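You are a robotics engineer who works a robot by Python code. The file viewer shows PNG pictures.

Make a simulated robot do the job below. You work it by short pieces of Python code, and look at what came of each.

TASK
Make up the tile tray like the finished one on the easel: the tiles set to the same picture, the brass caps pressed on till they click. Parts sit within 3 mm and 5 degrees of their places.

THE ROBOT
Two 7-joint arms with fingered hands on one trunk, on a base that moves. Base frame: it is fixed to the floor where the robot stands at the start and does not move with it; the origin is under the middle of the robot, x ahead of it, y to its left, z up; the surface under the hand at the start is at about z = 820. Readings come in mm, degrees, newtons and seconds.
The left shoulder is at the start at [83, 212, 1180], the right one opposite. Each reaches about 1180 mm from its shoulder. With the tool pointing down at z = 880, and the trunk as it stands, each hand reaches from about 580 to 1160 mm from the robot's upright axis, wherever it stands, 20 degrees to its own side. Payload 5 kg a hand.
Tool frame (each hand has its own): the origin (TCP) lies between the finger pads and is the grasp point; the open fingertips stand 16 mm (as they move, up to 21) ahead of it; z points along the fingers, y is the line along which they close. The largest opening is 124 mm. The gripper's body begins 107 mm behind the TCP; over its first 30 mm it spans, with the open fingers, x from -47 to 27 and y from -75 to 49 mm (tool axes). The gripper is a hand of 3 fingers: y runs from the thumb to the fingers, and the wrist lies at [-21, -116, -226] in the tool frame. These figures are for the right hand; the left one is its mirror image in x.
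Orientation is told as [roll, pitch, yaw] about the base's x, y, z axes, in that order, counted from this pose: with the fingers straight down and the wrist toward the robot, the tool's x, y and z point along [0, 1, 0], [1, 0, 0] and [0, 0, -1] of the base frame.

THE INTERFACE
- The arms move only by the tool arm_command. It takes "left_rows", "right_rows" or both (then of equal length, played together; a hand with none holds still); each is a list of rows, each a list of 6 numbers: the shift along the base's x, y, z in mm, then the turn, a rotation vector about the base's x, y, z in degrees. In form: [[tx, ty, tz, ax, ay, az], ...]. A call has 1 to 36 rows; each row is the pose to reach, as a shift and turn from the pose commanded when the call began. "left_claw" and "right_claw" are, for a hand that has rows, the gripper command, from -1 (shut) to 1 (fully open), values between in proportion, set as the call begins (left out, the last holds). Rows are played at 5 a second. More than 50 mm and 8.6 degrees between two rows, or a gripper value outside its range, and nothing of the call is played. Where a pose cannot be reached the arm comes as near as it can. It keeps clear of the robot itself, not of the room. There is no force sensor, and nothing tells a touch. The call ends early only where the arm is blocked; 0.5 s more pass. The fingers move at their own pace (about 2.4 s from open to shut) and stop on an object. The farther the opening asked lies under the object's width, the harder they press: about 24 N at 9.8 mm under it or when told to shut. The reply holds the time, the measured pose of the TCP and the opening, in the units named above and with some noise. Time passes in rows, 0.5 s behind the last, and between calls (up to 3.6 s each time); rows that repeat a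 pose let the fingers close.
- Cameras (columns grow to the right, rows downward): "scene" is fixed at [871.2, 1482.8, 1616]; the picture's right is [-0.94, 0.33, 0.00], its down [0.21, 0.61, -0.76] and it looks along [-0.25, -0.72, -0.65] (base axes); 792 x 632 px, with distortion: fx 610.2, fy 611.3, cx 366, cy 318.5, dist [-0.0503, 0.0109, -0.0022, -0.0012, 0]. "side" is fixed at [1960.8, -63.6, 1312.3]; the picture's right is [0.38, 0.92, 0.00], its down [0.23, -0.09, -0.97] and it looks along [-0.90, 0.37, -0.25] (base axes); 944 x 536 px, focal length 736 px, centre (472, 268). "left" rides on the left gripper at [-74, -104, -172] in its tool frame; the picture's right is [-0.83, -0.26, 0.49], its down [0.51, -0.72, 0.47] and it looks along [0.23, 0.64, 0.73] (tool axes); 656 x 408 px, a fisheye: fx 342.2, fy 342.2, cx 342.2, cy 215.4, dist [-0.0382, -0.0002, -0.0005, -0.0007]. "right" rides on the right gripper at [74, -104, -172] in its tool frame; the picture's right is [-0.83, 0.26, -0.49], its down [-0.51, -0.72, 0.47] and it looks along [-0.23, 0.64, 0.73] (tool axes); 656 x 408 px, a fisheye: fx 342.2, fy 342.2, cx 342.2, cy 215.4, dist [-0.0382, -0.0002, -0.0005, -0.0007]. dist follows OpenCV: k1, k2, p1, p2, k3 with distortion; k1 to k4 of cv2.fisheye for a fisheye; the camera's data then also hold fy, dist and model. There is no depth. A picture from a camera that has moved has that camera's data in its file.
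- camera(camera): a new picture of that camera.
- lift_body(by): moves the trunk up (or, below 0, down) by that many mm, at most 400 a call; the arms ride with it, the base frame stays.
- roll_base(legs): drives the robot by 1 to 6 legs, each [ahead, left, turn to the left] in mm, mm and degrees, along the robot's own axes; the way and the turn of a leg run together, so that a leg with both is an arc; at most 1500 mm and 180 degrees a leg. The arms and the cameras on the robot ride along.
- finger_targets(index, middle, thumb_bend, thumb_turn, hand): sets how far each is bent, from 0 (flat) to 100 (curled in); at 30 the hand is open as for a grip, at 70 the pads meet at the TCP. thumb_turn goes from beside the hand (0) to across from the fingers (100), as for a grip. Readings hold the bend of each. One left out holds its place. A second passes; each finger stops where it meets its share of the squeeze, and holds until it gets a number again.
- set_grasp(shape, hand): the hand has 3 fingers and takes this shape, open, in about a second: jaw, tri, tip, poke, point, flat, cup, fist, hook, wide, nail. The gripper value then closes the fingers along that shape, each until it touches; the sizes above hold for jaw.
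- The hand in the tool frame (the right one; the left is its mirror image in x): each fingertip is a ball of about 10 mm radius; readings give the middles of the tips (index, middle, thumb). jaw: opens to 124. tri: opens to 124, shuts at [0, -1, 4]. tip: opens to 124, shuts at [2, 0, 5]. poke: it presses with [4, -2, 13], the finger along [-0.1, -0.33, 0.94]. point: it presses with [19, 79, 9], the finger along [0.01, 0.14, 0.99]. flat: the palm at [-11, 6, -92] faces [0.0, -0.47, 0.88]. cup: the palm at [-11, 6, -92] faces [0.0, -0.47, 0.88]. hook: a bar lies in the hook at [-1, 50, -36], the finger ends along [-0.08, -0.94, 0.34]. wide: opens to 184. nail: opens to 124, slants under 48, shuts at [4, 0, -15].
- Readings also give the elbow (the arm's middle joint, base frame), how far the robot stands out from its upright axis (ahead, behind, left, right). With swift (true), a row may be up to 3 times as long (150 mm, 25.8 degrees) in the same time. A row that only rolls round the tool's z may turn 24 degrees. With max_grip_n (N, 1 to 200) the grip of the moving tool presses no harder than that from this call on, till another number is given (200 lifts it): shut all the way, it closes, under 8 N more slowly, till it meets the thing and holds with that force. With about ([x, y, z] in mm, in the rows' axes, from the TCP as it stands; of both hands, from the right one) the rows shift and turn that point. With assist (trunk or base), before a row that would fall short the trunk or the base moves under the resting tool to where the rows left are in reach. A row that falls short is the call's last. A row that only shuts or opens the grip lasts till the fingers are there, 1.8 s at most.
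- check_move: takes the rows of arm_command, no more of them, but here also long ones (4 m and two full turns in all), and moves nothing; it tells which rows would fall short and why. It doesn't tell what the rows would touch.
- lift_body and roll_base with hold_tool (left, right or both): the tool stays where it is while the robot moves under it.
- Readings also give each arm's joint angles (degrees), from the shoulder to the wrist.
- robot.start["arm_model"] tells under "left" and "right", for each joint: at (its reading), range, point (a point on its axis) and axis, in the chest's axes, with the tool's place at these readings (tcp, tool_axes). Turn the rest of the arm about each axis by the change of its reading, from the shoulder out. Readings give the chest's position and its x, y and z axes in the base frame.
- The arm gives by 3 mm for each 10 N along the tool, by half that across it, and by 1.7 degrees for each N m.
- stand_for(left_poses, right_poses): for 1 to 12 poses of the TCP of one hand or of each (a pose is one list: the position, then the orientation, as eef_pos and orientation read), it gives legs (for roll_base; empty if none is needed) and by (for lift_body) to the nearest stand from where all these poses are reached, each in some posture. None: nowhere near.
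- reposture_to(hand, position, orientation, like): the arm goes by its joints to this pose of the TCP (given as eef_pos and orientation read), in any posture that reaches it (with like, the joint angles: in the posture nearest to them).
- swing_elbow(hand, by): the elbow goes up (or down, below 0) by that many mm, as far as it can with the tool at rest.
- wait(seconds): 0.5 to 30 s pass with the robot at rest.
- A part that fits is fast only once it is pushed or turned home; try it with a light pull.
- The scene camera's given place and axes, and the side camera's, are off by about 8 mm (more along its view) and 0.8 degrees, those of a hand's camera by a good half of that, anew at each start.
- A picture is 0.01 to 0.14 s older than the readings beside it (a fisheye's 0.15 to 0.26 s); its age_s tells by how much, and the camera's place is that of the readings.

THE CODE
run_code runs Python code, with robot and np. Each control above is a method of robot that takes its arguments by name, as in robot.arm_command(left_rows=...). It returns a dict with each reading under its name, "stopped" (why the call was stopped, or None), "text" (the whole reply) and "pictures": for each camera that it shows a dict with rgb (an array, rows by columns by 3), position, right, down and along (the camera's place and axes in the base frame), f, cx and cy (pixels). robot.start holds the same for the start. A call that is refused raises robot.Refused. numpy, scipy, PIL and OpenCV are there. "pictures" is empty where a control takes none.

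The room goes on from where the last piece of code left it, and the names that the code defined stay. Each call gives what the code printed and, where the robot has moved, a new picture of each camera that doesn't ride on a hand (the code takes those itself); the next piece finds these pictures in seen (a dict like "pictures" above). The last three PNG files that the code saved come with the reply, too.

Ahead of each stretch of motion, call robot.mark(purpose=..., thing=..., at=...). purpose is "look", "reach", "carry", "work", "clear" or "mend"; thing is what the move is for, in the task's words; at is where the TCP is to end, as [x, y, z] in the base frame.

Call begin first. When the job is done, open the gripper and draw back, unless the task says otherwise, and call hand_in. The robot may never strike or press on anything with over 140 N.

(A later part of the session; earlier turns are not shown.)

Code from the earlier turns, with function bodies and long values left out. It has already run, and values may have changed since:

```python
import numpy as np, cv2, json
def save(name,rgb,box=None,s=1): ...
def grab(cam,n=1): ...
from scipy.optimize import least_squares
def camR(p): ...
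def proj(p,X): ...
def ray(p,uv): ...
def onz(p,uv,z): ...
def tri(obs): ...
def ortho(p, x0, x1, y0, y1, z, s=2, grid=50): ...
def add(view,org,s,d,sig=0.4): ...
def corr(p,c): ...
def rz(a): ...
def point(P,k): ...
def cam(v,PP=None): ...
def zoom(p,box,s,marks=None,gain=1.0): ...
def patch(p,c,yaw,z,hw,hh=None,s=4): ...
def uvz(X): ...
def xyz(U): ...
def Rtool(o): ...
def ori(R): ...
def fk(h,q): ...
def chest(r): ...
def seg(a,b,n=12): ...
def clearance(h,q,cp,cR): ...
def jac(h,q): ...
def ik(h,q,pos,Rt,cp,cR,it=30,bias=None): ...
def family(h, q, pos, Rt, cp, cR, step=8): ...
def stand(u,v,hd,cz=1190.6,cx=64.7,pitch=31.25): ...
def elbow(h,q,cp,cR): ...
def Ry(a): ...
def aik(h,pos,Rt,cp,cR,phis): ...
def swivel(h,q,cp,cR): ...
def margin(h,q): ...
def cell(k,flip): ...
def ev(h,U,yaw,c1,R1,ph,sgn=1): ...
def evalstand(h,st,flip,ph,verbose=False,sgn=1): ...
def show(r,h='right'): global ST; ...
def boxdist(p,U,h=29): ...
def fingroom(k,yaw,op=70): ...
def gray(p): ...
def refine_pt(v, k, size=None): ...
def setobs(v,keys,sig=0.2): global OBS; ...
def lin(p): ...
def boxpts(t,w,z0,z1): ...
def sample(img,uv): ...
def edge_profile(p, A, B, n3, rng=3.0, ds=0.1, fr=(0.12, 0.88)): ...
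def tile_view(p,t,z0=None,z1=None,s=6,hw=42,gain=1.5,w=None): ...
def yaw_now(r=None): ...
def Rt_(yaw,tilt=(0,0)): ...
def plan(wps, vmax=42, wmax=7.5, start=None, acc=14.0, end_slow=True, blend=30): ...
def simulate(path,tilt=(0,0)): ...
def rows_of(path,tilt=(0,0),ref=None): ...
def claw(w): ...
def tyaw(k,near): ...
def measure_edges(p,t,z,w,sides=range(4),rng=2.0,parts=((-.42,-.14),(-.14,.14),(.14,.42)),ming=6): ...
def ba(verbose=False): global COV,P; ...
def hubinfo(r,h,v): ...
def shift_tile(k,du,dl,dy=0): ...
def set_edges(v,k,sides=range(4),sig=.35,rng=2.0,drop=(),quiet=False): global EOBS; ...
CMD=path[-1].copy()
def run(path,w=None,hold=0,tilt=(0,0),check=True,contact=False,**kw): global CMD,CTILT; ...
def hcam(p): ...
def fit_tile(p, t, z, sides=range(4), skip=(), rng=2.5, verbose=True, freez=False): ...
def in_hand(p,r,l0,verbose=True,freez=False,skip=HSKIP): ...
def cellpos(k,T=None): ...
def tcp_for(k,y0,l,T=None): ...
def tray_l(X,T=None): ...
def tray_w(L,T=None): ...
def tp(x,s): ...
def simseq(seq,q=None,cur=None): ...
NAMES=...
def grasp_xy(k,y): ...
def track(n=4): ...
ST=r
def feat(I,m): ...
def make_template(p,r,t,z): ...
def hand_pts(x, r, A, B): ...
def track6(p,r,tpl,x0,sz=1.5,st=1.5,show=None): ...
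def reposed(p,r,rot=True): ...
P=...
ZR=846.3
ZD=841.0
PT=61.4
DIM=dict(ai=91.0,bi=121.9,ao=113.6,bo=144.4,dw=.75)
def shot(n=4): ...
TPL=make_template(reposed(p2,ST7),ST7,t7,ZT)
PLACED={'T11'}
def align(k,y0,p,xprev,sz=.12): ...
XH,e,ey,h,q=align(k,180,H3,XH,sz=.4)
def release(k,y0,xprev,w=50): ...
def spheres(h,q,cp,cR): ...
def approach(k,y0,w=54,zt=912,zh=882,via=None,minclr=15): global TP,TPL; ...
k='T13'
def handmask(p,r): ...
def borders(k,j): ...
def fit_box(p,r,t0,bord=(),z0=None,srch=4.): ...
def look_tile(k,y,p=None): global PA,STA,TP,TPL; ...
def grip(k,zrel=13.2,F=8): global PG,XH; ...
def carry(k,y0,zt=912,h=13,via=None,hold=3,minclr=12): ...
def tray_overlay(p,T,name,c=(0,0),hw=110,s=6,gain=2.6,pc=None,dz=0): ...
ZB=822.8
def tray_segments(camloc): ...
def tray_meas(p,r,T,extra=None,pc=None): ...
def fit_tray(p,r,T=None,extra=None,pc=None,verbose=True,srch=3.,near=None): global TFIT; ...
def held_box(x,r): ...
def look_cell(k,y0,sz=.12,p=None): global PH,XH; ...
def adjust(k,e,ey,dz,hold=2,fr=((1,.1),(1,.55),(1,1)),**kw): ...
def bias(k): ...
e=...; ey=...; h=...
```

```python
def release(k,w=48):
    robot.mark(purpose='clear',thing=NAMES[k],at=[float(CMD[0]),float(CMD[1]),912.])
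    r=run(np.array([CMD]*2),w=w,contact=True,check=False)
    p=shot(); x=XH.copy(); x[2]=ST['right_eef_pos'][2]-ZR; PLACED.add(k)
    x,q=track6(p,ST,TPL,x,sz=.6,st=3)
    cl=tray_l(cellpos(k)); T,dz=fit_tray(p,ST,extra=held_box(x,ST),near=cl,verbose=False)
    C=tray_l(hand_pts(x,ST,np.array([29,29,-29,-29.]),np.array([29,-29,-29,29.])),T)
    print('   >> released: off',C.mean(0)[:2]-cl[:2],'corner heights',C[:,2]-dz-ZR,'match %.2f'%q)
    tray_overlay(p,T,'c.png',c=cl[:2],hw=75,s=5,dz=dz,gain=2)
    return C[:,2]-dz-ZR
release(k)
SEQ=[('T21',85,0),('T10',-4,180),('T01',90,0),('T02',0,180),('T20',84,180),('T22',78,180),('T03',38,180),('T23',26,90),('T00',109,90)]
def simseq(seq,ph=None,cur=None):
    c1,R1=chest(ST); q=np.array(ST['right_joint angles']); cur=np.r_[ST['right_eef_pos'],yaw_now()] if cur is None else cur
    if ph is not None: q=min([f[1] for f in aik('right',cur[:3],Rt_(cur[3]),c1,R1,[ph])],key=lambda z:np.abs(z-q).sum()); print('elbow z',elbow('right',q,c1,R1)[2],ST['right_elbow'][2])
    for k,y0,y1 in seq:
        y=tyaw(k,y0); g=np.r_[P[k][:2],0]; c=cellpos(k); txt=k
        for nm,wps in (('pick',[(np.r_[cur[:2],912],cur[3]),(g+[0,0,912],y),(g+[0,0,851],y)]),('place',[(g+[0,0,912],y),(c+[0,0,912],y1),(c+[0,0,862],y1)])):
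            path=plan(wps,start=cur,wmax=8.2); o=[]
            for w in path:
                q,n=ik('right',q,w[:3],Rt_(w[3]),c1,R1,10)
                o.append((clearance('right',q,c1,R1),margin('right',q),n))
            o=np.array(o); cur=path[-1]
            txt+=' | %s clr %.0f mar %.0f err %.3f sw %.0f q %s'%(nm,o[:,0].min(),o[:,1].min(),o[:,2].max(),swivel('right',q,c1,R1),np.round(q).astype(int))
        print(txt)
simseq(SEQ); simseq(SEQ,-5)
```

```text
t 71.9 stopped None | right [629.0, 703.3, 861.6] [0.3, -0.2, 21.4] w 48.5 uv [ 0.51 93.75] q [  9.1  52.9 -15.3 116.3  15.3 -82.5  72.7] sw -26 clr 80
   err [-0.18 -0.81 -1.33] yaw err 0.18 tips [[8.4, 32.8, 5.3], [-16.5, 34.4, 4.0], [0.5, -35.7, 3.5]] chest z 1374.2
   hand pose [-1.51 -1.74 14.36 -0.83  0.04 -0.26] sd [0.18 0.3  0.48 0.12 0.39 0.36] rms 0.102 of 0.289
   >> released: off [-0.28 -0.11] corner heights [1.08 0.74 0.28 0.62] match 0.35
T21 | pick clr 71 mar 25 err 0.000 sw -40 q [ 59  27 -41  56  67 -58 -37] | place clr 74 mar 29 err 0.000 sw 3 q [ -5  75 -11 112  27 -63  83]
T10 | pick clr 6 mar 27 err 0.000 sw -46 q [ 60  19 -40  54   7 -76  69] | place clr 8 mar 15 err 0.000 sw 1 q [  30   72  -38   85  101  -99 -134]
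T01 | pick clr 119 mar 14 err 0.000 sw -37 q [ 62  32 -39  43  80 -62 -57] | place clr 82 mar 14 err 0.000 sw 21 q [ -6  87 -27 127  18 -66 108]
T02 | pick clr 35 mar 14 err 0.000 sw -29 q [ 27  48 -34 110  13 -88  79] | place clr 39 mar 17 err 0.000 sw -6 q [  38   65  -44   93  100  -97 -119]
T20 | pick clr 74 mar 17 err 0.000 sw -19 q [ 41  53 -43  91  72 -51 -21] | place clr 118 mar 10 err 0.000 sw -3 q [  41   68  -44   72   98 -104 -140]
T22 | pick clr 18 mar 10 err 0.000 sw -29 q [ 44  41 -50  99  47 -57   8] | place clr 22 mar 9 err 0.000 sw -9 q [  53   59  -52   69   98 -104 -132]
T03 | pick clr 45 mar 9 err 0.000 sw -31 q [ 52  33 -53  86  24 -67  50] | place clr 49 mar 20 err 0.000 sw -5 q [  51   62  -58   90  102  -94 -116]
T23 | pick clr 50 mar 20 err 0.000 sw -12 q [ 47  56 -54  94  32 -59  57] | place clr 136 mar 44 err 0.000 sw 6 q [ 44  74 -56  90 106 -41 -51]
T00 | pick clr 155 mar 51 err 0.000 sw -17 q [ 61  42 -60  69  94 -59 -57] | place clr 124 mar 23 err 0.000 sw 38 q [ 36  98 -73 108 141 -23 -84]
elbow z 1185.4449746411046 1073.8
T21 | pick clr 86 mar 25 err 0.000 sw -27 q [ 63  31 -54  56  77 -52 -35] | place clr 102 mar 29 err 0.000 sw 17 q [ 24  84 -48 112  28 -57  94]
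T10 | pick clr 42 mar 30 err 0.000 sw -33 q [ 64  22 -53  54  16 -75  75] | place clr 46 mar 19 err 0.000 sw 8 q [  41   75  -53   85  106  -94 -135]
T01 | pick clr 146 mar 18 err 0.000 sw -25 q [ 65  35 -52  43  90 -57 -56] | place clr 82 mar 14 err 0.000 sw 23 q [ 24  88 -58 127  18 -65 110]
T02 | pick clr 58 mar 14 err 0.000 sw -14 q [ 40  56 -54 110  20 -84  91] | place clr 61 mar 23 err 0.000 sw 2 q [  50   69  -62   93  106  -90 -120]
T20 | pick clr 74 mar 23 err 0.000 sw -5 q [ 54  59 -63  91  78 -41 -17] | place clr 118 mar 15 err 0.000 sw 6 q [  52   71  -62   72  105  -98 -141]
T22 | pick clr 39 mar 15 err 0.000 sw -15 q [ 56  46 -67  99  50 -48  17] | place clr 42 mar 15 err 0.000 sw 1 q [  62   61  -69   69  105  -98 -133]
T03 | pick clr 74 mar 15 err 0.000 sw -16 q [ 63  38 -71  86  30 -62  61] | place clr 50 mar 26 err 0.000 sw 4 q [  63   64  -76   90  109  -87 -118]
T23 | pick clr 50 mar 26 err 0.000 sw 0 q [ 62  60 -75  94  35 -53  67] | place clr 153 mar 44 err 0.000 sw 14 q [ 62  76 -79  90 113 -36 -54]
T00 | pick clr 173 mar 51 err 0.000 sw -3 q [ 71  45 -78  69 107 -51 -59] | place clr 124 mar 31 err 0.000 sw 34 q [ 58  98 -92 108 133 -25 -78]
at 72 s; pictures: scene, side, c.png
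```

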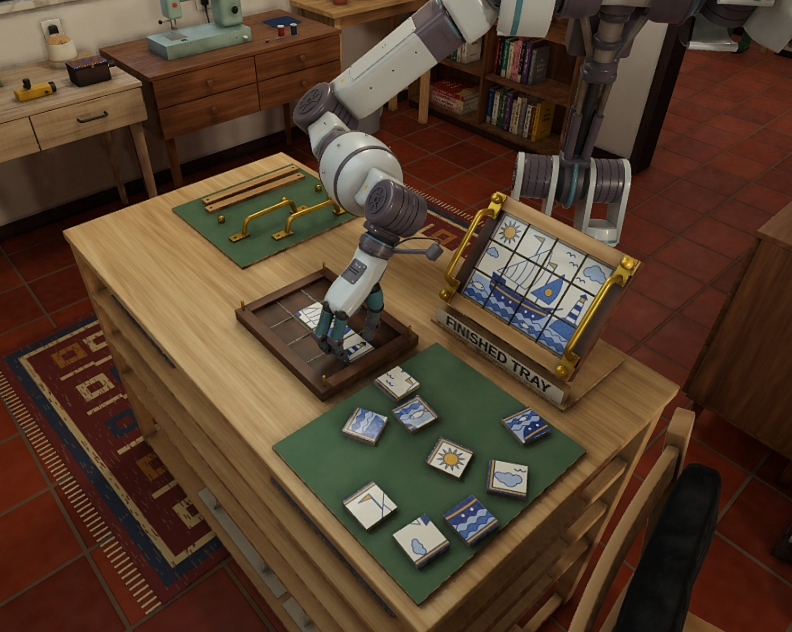

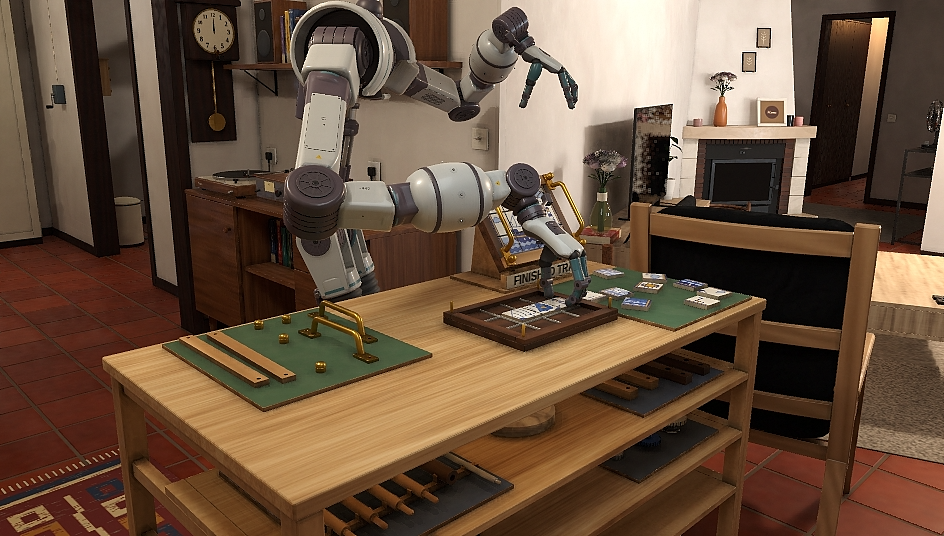

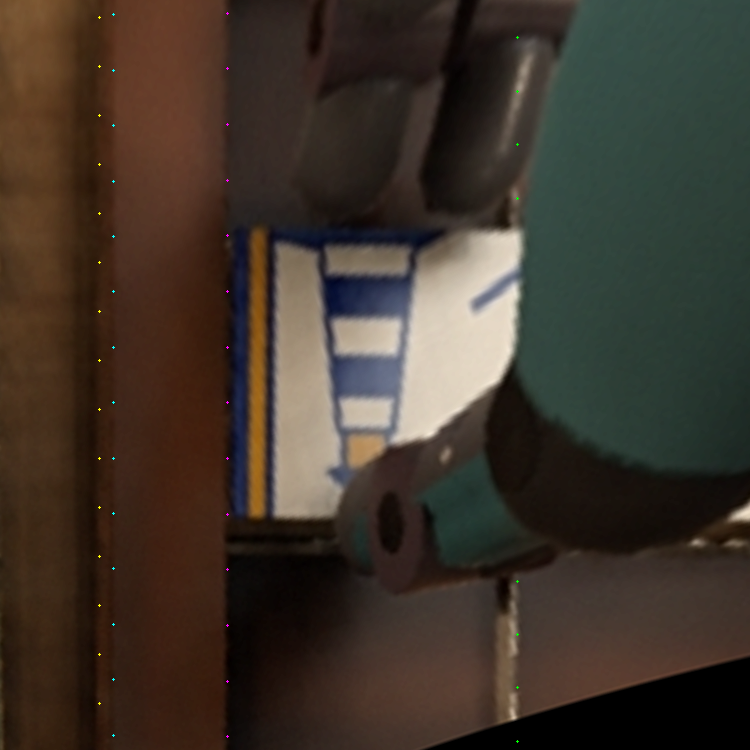

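```python
def approach(k,y0,w=54,zt=912,zh=880,via=None,minclr=15,look=True):
    y=tyaw(k,y0); g=grasp_xy(k,y); cur=CMD; off=np.array(ST['right_eef_pos'])-CMD[:3]; g=g-off
    path=plan([(np.r_[cur[:2],zt],cur[3])]+(via or [])+[(g+[0,0,zt],y),(g+[0,0,zh],y)],start=cur,wmax=8.2); o=simulate(path)
    assert o[:,0].min()>minclr and o[:,1].min()>3
    robot.mark(purpose='reach',thing=NAMES[k],at=[float(g[0]),float(g[1]),851.])
    run(path,w=w,hold=2 if look else 0,contact=True)
    if look: return look_tile(k,y)
k='T21'; approach(k,85,look=False)
c1,R1=chest(ST); q=np.array(ST['right_joint angles'])
q2=min([f[1] for f in aik('right',ST['right_eef_pos'],Rtool(ST['right_orientation']),c1,R1,[swivel('right',q,c1,R1)+14])],key=lambda z:np.abs(z-q).sum())
by=float(elbow('right',q2,c1,R1)[2]-elbow('right',q,c1,R1)[2]); print(by)
r=robot.swing_elbow(hand='right',by=by); show(r)
r=robot.wait(seconds=.5); show(r); print(np.array(r['right_eef_pos'])-CMD[:3])
t,z=look_tile(k,tyaw(k,85))
```

```text
sim rows 16 min-norm: clr 80 mar 26 sw -40..-26 end -40 err 0.0001 | fixed swivel: clr 86 mar 26
t 75.6 stopped None | right [574.7, 1087.2, 879.2] [0.3, -0.3, 107.3] w 53.9 uv [ 86.53 471.81] q [ 58.6  27.3 -39.2  58.8  66.  -60.8 -34.9] sw -41 clr 75
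   err [-1.04 -2.71 -2.13] yaw err -0.07 tips [[9.0, 36.0, 4.9], [-16.4, 38.0, 4.6], [-0.3, -38.2, 3.5]] chest z 1373.8
36.14396786332736
t 76.6 stopped None | right [574.4, 1087.1, 878.9] [0.2, -0.2, 107.3] w 53.9 uv [ 86.21 471.82] q [ 64.2  31.9 -54.7  58.9  76.6 -53.9 -32. ] sw -27 clr 100
t 77.1 stopped None | right [574.3, 1087.1, 878.9] [0.3, -0.3, 107.3] w 53.9 uv [ 86.12 471.86] q [ 64.2  31.9 -54.6  58.8  76.7 -54.  -32.1] sw -27 clr 100
[-1.44 -2.81 -2.43]
   box 0g:0.26(6) 0h:-0.34(6) 0t:-0.36(5) 1t:0.09(2) 2b:0.36(3) 2t:-0.30(2) 3b:-0.15(6) 3t:-0.08(6)
   tile vs estimate [-0.35 -0.5  -0.12] z 837.6
at 77 s; pictures: scene, side, a.png
```

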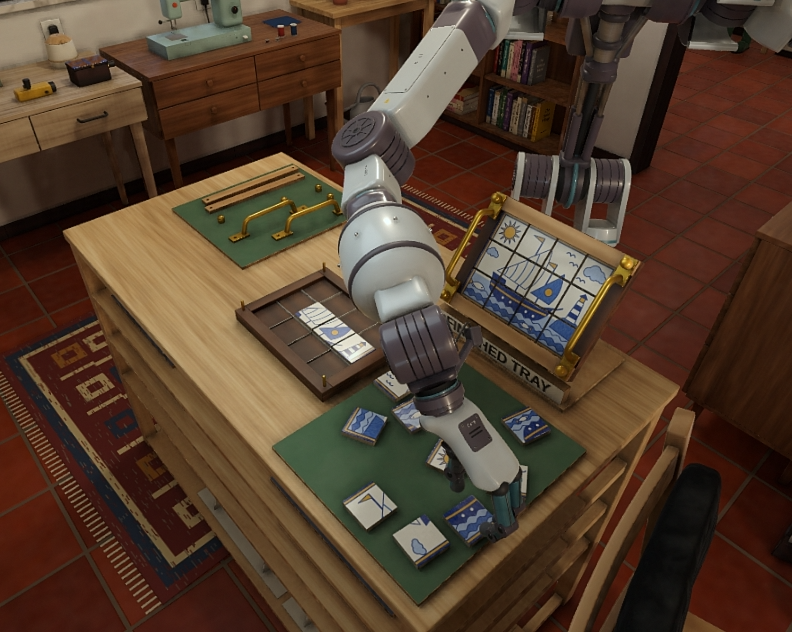

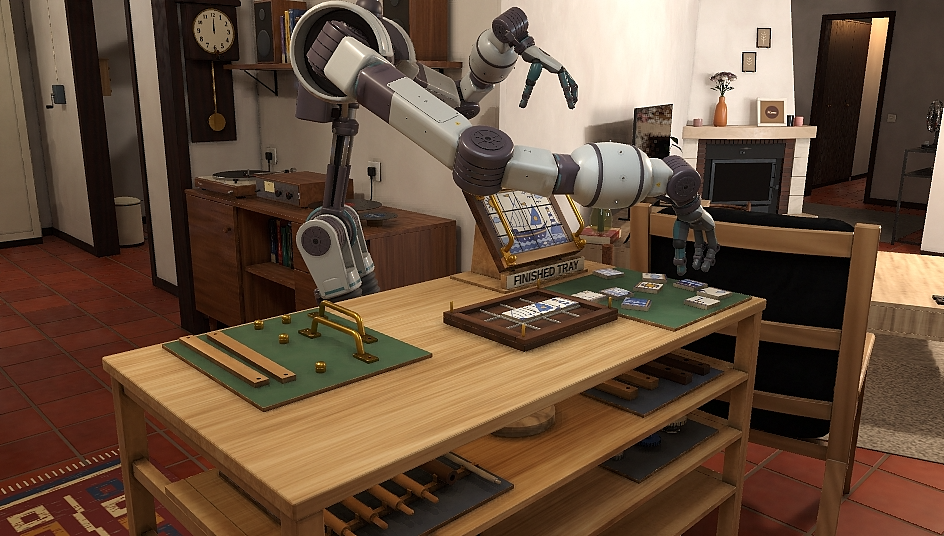

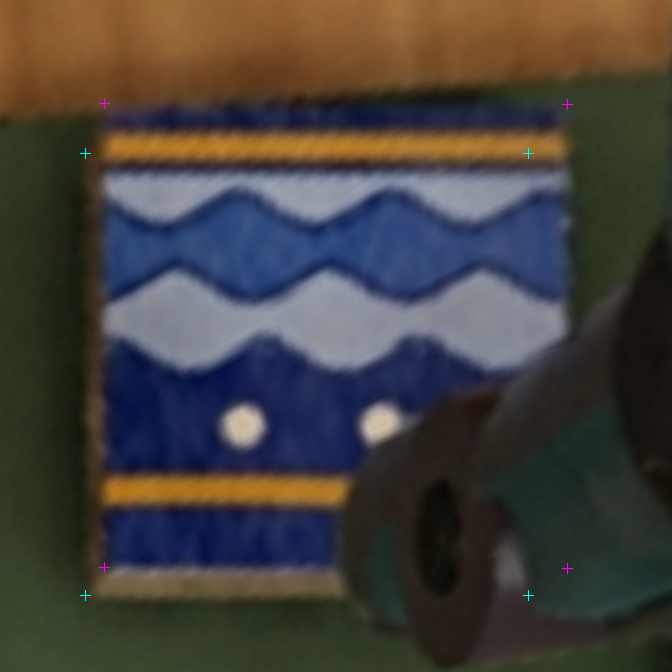

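```python
ok=grip(k); print(ok)
if ok:
    carry(k,0,h=13.5,hold=4); e,ey,h=look_cell(k,0)
```

```text
t 78.4 stopped None | right [575.8, 1089.0, 852.9] [0.3, -0.3, 107.3] w 53.9 uv [ 88.2 473.1] q [ 63.2  30.3 -54.1  55.5  77.1 -52.5 -35. ] sw -28 clr 99
   err [-0.87 -2.41 -0.31] yaw err -0.02 tips [[9.0, 36.0, 4.9], [-16.4, 38.0, 4.6], [-0.3, -38.2, 3.5]] chest z 1373.7
t 80.2 stopped None | right [576.3, 1090.3, 852.0] [0.2, -0.3, 107.3] w 36.4 uv [ 89.13 474.14] q [ 63.3  30.2 -54.1  55.3  77.1 -52.5 -35.1] sw -28 clr 99
   err [-0.37 -1.11 -1.21] yaw err -0.02 tips [[9.6, 26.5, 3.9], [-15.7, 29.1, 5.3], [0.0, -29.0, 3.8]] chest z 1373.7
   hand pose [-0.74 -1.5  14.45 -0.96 -0.4   0.4 ] sd [0.08 0.1  0.17 0.13 0.22 0.14] rms 0.042 of 0.256
   expected [-0.52 -2.37 14.41 -0.05  0.    0.  ] match 0.16 width 36.4
True
sim rows 18 min-norm: clr 99 mar 29 sw -28..17 end 17 err 0.0001 | fixed swivel: clr 99 mar 29
t 84.7 stopped None | right [729.3, 609.7, 875.9] [0.1, -0.1, 22.0] w 36.4 uv [ 60.89 -29.44] q [ 22.6  85.3 -45.4 112.6  29.1 -57.   92.9] sw 17 clr 166
   err [-0.95 -1.    0.44] yaw err 0.15 tips [[8.6, 25.6, 5.2], [-16.2, 30.5, 5.6], [0.0, -29.0, 3.8]] chest z 1374.1
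   hand pose [-0.77 -1.52 14.49 -1.06 -0.6   0.76] sd [0.08 0.1  0.15 0.21 0.37 0.18] rms 0.108 of 0.256
   tray shift [-0.77  0.54] yaw 0.03 dz 0.22 | ai+1:-0.03(10) ao+1:0.08(14) bi+1:0.06(14) bo+1:-0.09(15) du+1:-0.72(1) dv-1:-0.01(5) dv+1:0.04(7) seam+1:-0.22(2)
   >> off cell [ 0.25 -0.27] yaw 0.02 top above rim 14.9 match 0.42
at 85 s; pictures: scene, side, b.png, a.png
```

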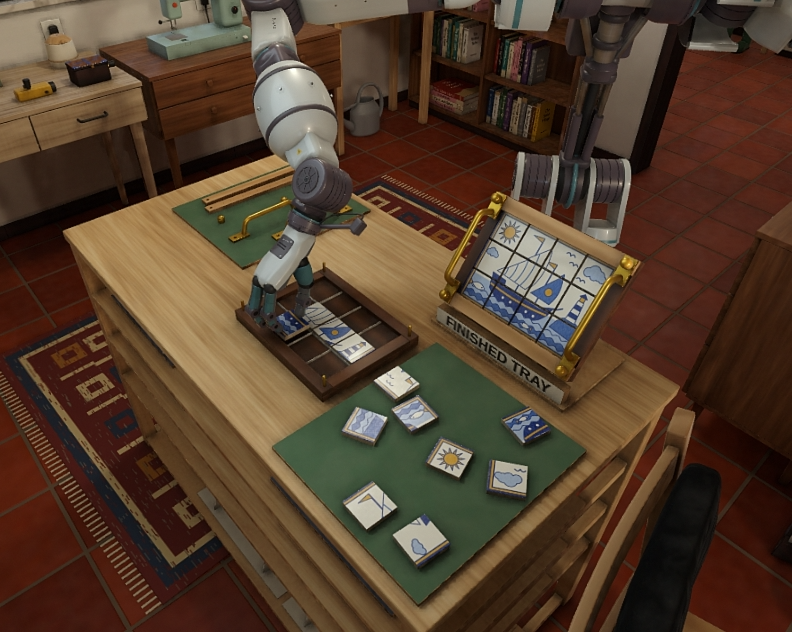

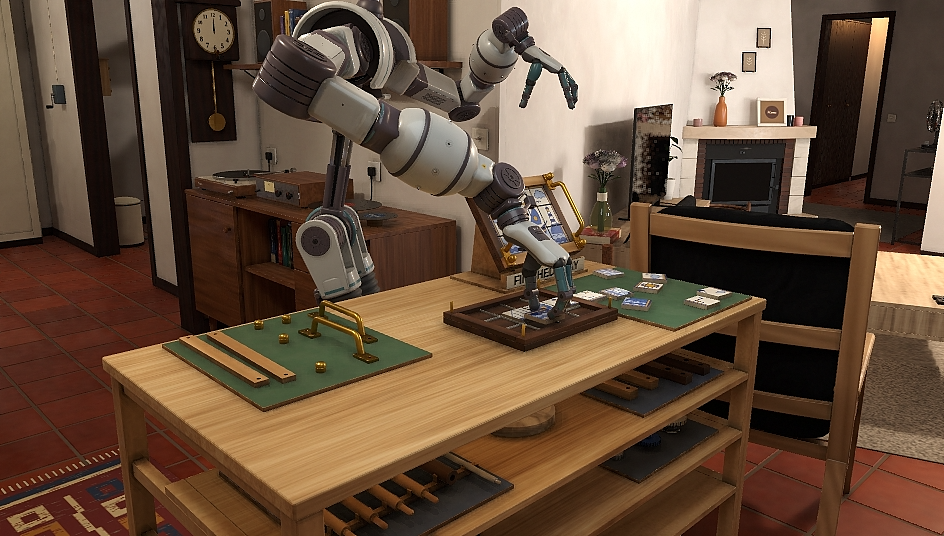

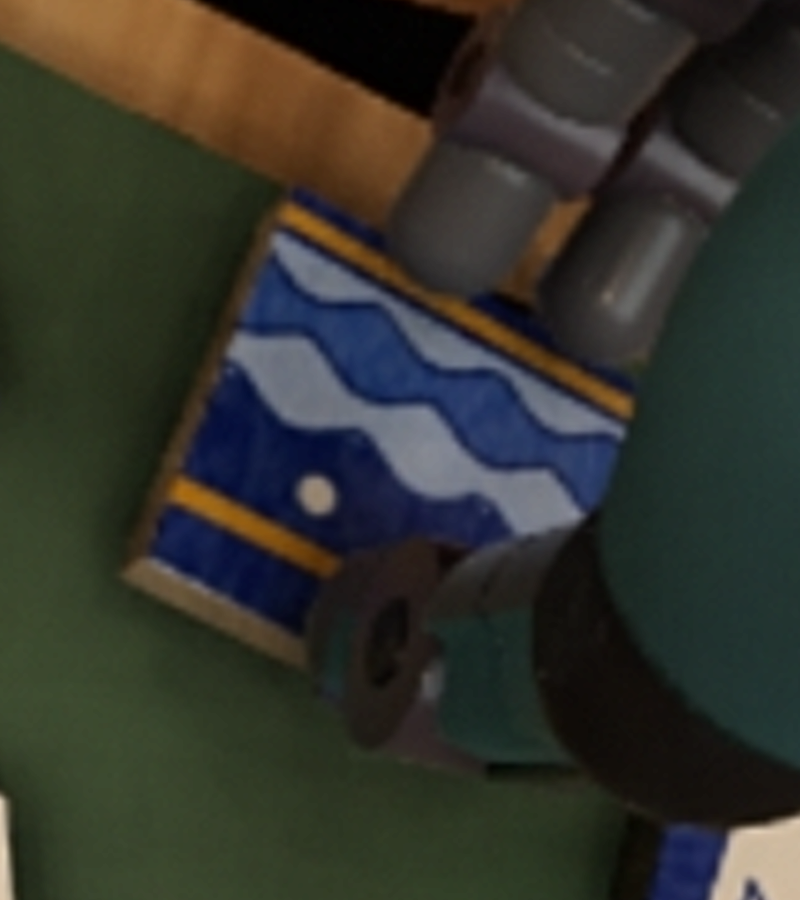

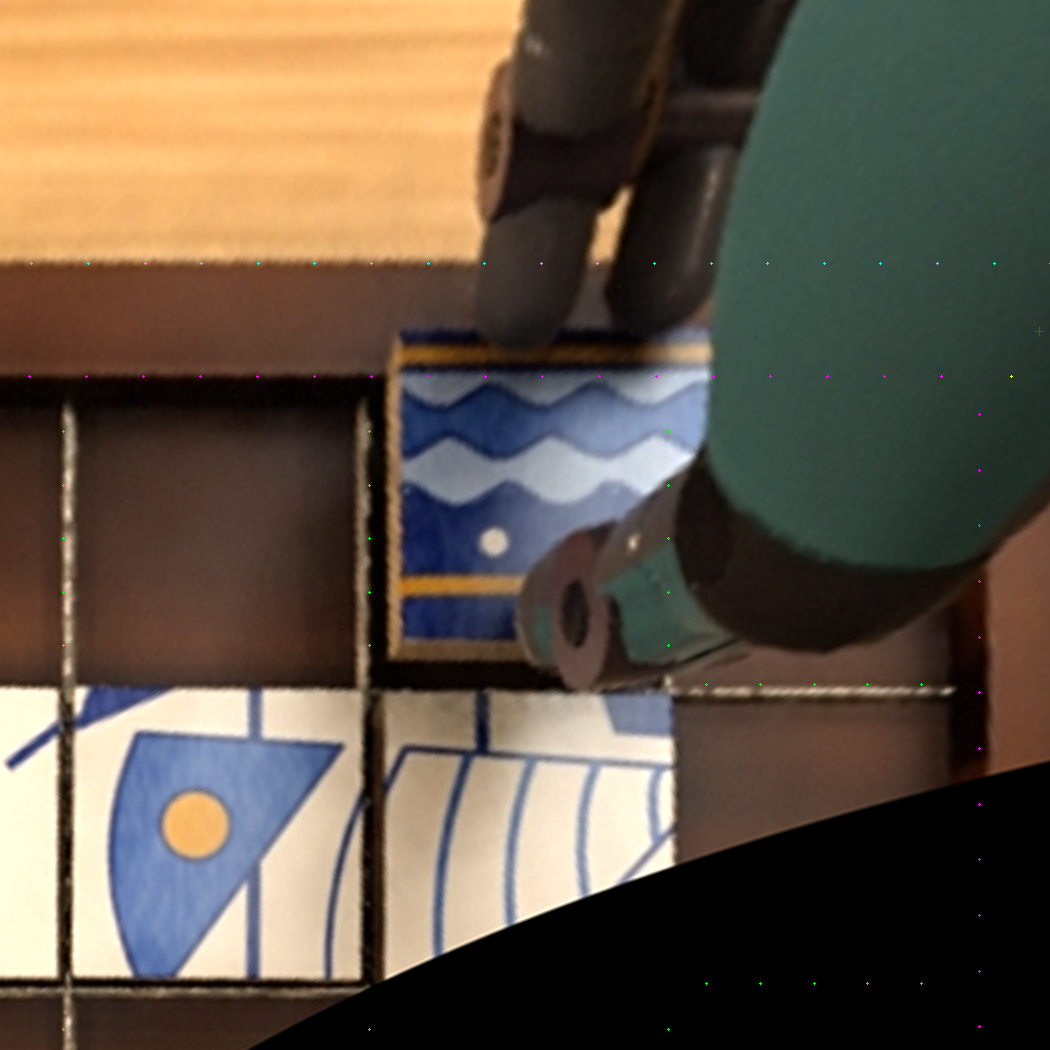

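```python
def seat(k,y0,e,ey,h,hend=2.6):
    b1=bias(k)*3
    adjust(k,e-b1+bias(k),ey,6.3-h,fr=((1,.15),(1,.5),(1,.85),(1,1))); e,ey,h=look_cell(k,y0)
    if np.abs(e-bias(k)).max()>1.2 and 4.5<h<8.5:
        adjust(k,bias(k)+(e-bias(k))*.65,ey*.8,-.4,fr=((1,0),(1,1))); e,ey,h=look_cell(k,y0)
    if np.abs(e-bias(k)).max()<1.2 and 4<h<8.5:
        adjust(k,bias(k)+(e-bias(k))*.7,ey*.8,hend-h-.4,fr=((1,0),(1,.5),(1,1))); e,ey,h=look_cell(k,y0,sz=.2)
    return e,ey,h
e,ey,h=seat(k,0,e,ey,h)
```

```text
t 86.1 stopped None | right [729.8, 609.9, 865.4] [0.1, -0.1, 22.0] w 36.4 uv [ 61.43 -29.43] q [ 22.2  84.5 -45.6 112.   28.2 -56.7  93.2] sw 17 clr 161
   err [ 0.44 -0.75 -1.47] yaw err 0.16 tips [[8.6, 25.6, 5.2], [-16.2, 30.5, 5.6], [0.0, -29.0, 3.8]] chest z 1374.1
   hand pose [-0.77 -1.52 14.49 -1.06 -0.6   0.76] sd [0.08 0.08 0.12 0.22 0.37 0.18] rms 0.107 of 0.256
   tray shift [0.66 0.74] yaw 0.10 dz -0.15 | ai+1:-0.03(10) ao+1:0.05(13) bi+1:0.02(14) bo+1:-0.11(15) dv+1:0.04(7) seam+1:-0.12(2)
   >> off cell [-0.68 -0.54] yaw -0.06 top above rim 4.8 match 0.42
t 87.2 stopped None | right [730.4, 609.9, 861.8] [0.1, -0.1, 22.0] w 36.4 uv [ 61.99 -29.64] q [ 22.1  84.2 -45.7 111.8  28.  -56.7  93.2] sw 16 clr 159
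   err [ 0.86 -1.22 -2.51] yaw err 0.12 tips [[8.6, 25.6, 5.2], [-16.2, 30.5, 5.6], [0.0, -29.0, 3.8]] chest z 1374.1
   hand pose [-0.81 -1.49 14.59 -1.08 -0.51  0.67] sd [0.12 0.18 0.31 0.22 0.38 0.23] rms 0.108 of 0.257
   tray shift [ 0.64 -0.56] yaw 0.11 dz -1.23 | ai+1:-0.01(10) ao+1:0.06(13) bi+1:0.04(14) bo+1:-0.14(14) dv+1:0.12(7) seam+1:-0.24(2)
   >> off cell [-0.07  0.51] yaw -0.09 top above rim 2.1 match 0.42
at 87 s; pictures: scene, side, a.png
```

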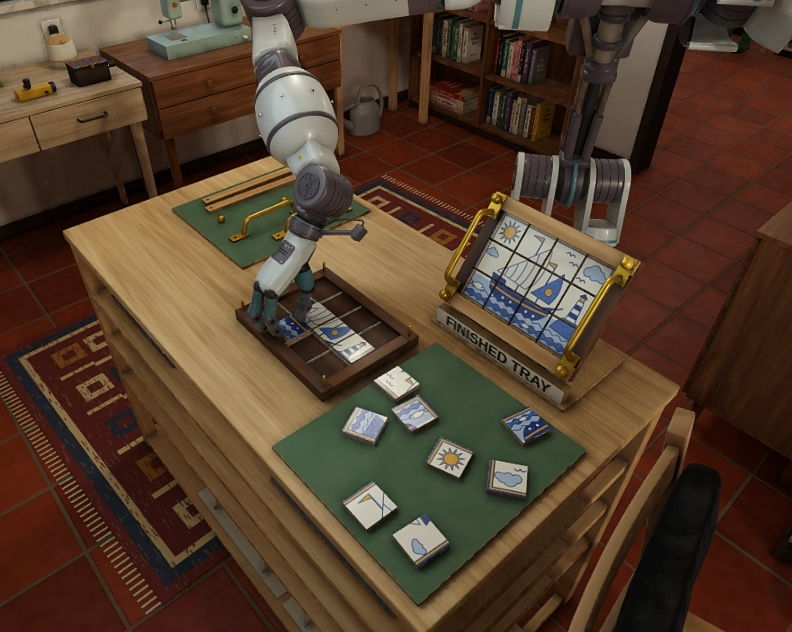

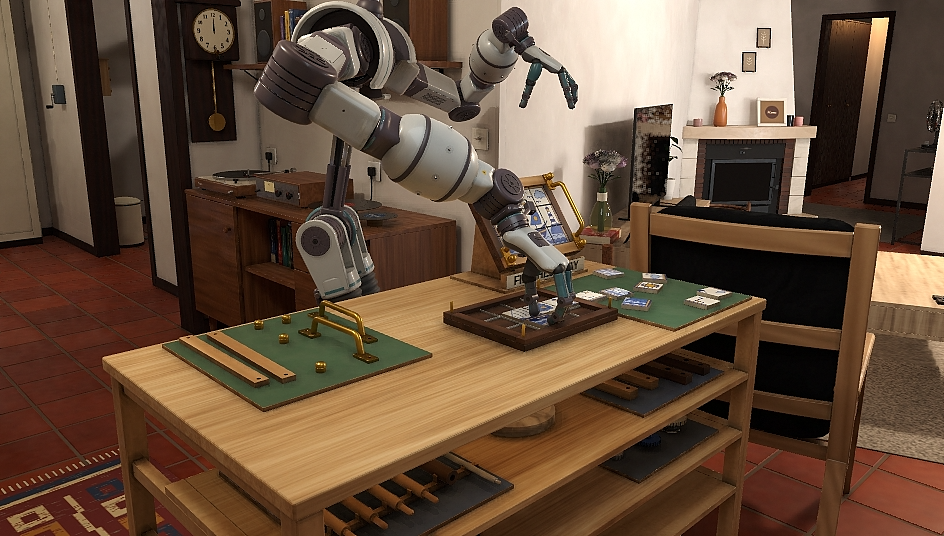

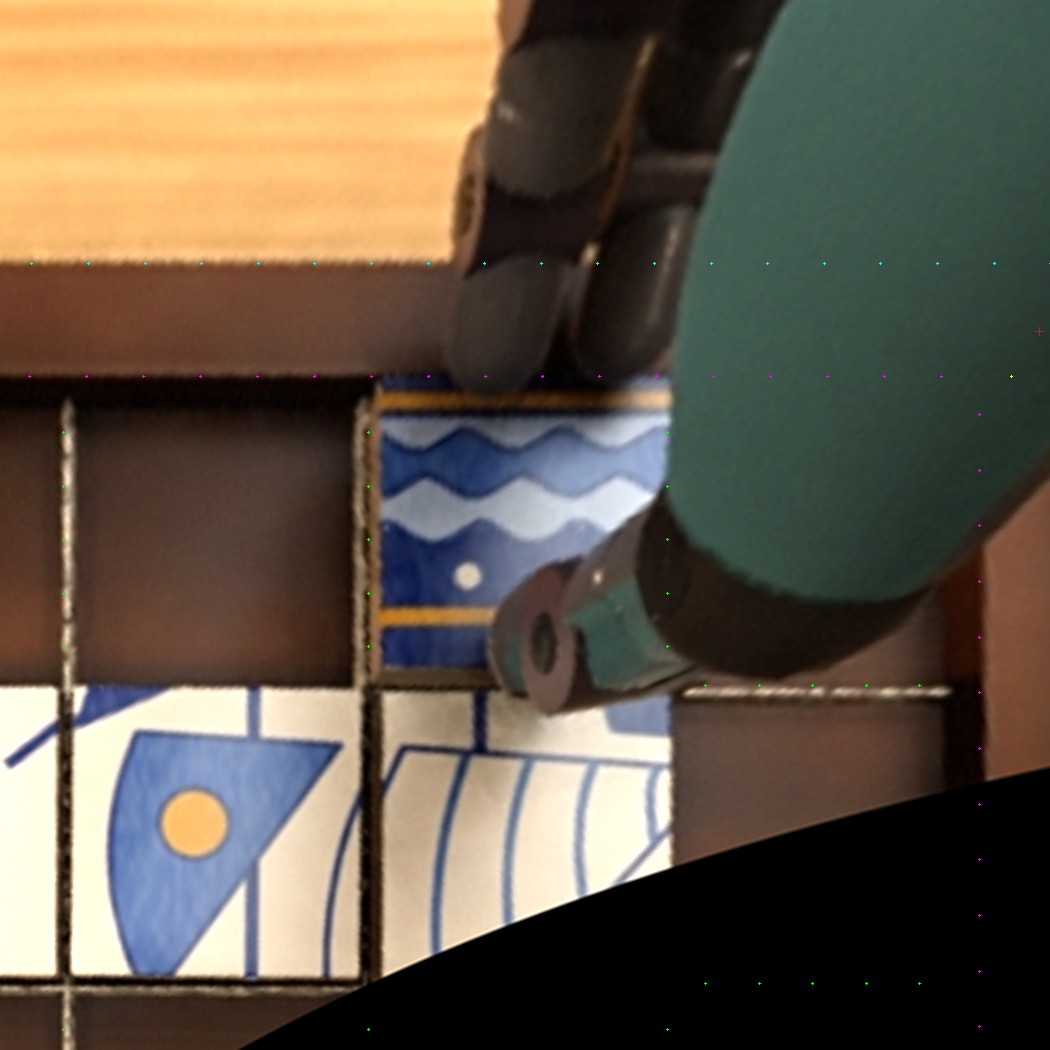

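```python
C=release(k,w=46)
if C.max()<2.2 and C.max()-C.min()<2:
    k='T10'; t,z=approach(k,-4)
```

```text
t 88.0 stopped None | right [730.3, 609.9, 861.8] [0.1, -0.1, 22.0] w 44.3 uv [ 61.9  -29.61] q [ 22.1  84.2 -45.7 111.8  28.  -56.7  93.2] sw 16 clr 159
   err [ 0.76 -1.22 -2.51] yaw err 0.12 tips [[9.2, 32.4, 4.5], [-16.0, 32.6, 4.6], [0.2, -33.5, 2.3]] chest z 1374.1
   hand pose [-1.46 -0.75 17.94 -1.7  -0.81 -0.19] sd [0.29 0.47 0.85 0.21 0.35 0.46] rms 0.108 of 0.265
   >> released: off [ 0.87 -0.09] corner heights [-1.55 -0.83 -1.13 -1.84] match 0.41
sim rows 17 min-norm: clr 48 mar 30 sw -35..16 end -35 err 0.0001 | fixed swivel: clr 89 mar 30
t 92.0 stopped None | right [656.3, 1098.7, 881.8] [0.2, -0.2, 16.0] w 52.3 uv [166.87 453.49] q [ 64.7  23.1 -52.4  56.3  16.6 -77.3  74.5] sw -34 clr 53
   err [-1.1   0.41 -0.71] yaw err 0.16 tips [[8.9, 37.0, 5.6], [-15.0, 36.2, 4.1], [0.2, -36.8, 3.1]] chest z 1374.5
   box 0t:0.03(6) 1t:0.19(1) 2b:-0.54(3) 2t:0.33(2) 3b:-0.36(6) 3g:0.30(6) 3h:0.07(6) 3t:-0.16(6)
   tile vs estimate [-0.42  0.97  0.08] z 837.7
at 92 s; pictures: scene, side, c.png, a.png
```

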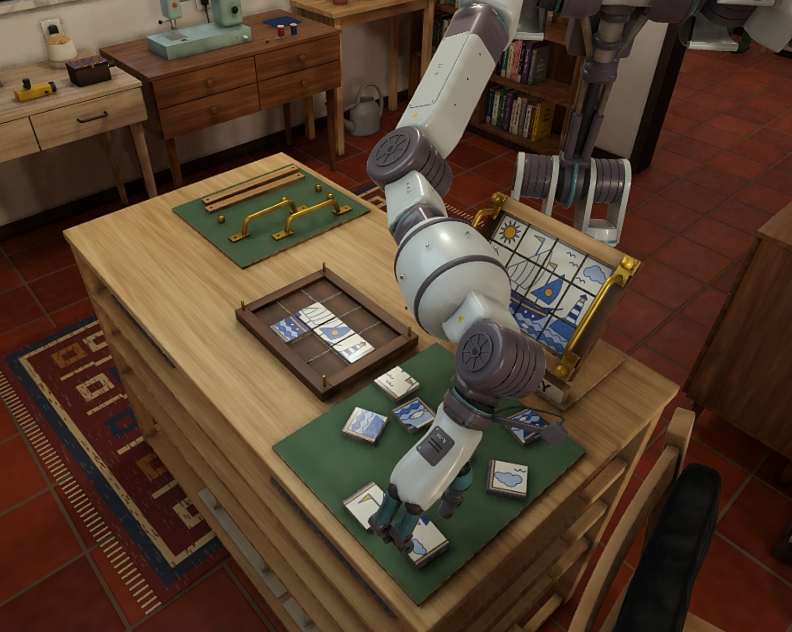

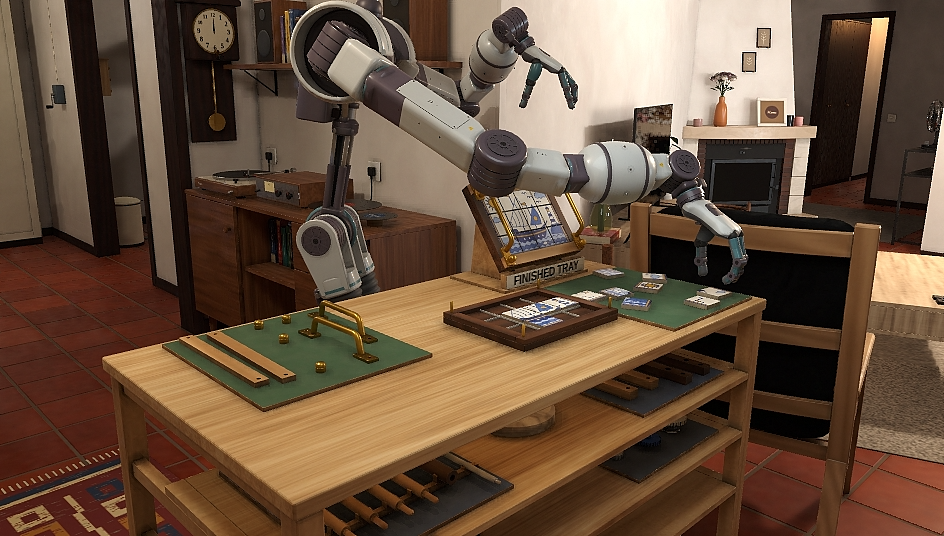

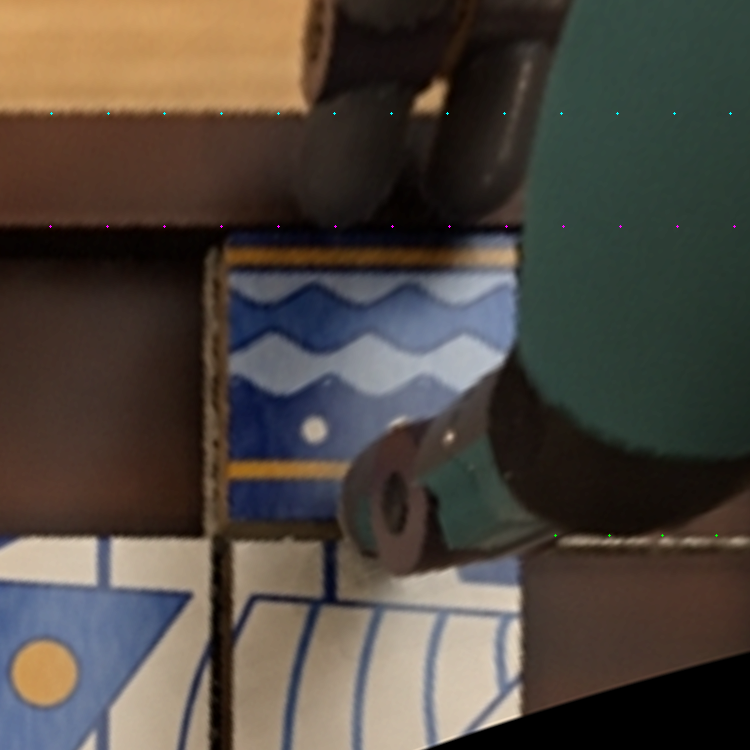

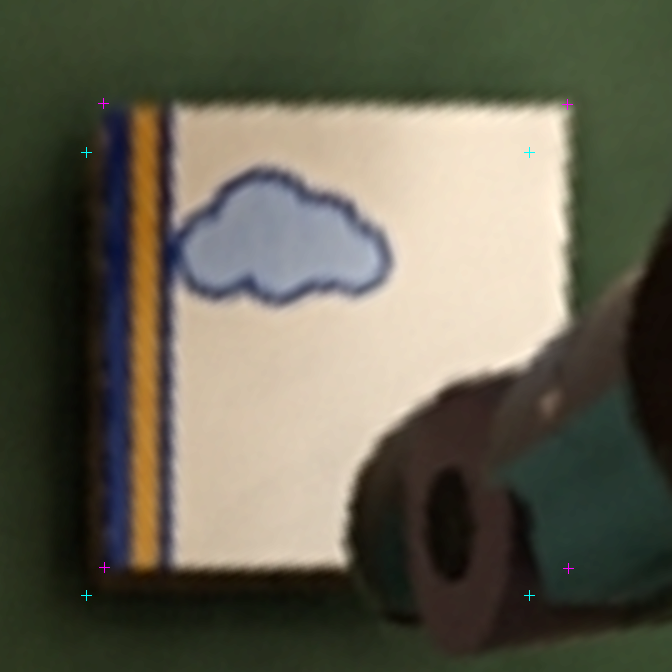

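```python
ok=grip(k,zrel=12.7); print(ok)
if ok:
    carry(k,180,h=14,hold=4); e,ey,h=look_cell(k,180)
```

```text
t 93.3 stopped None | right [658.8, 1096.9, 849.1] [0.2, -0.2, 16.0] w 52.3 uv [168.57 450.92] q [ 63.7  21.9 -52.4  52.8  15.5 -74.   74.9] sw -34 clr 41
   err [-0.03 -0.73 -2.  ] yaw err 0.25 tips [[8.9, 37.0, 5.6], [-15.0, 36.2, 4.1], [0.2, -36.8, 3.1]] chest z 1374.5
t 94.6 stopped None | right [658.4, 1094.5, 851.3] [0.2, -0.3, 16.1] w 40.1 uv [167.34 448.82] q [ 63.6  22.1 -52.4  53.2  15.5 -74.2  74.9] sw -34 clr 41
   err [-0.43 -3.13  0.2 ] yaw err 0.35 tips [[9.8, 26.1, 4.4], [-15.0, 27.6, 5.6], [-0.5, -31.1, 2.7]] chest z 1373.9
   hand pose [-1.56 -2.93 13.62 -1.33 -0.4   0.12] sd [0.07 0.12 0.15 0.14 0.45 0.43] rms 0.043 of 0.194
   expected [ 1.54 -0.74 13.61 -0.18  0.    0.  ] match 0.22 width 40.1
True
sim rows 29 min-norm: clr 41 mar 18 sw -34..7 end 7 err 0.0002 | fixed swivel: clr -999 mar -999
t 101.4 stopped None | right [692.4, 528.1, 871.8] [0.2, -0.2, -157.8] w 39.6 uv [ -2.66 -92.54] q [  40.6   75.5  -52.1   85.7  105.4  -95.8 -134.8] sw 7 clr 220
   err [ 0.79 -1.55 -1.92] yaw err -0.02 tips [[9.8, 26.1, 4.4], [-15.0, 27.6, 5.6], [-0.5, -31.1, 2.7]] chest z 1373.6
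   hand pose [-0.87 -3.76 13.61 -1.53 -0.25  0.16] sd [0.06 0.1  0.12 0.13 0.35 0.39] rms 0.054 of 0.193
   tray shift [-0.36 -0.58] yaw 0.03 dz 0.68 | ai-1:0.15(1) ao-1:0.09(4) bi-1:-0.36(10) bo-1:0.13(16) bob-1:0.05(19) seam-1:-0.52(2) seam+1:-0.10(1)
   >> off cell [2.81 0.9 ] yaw -0.25 top above rim 11.2 match 0.28
at 101 s; pictures: scene, side, b.png, a.png
```

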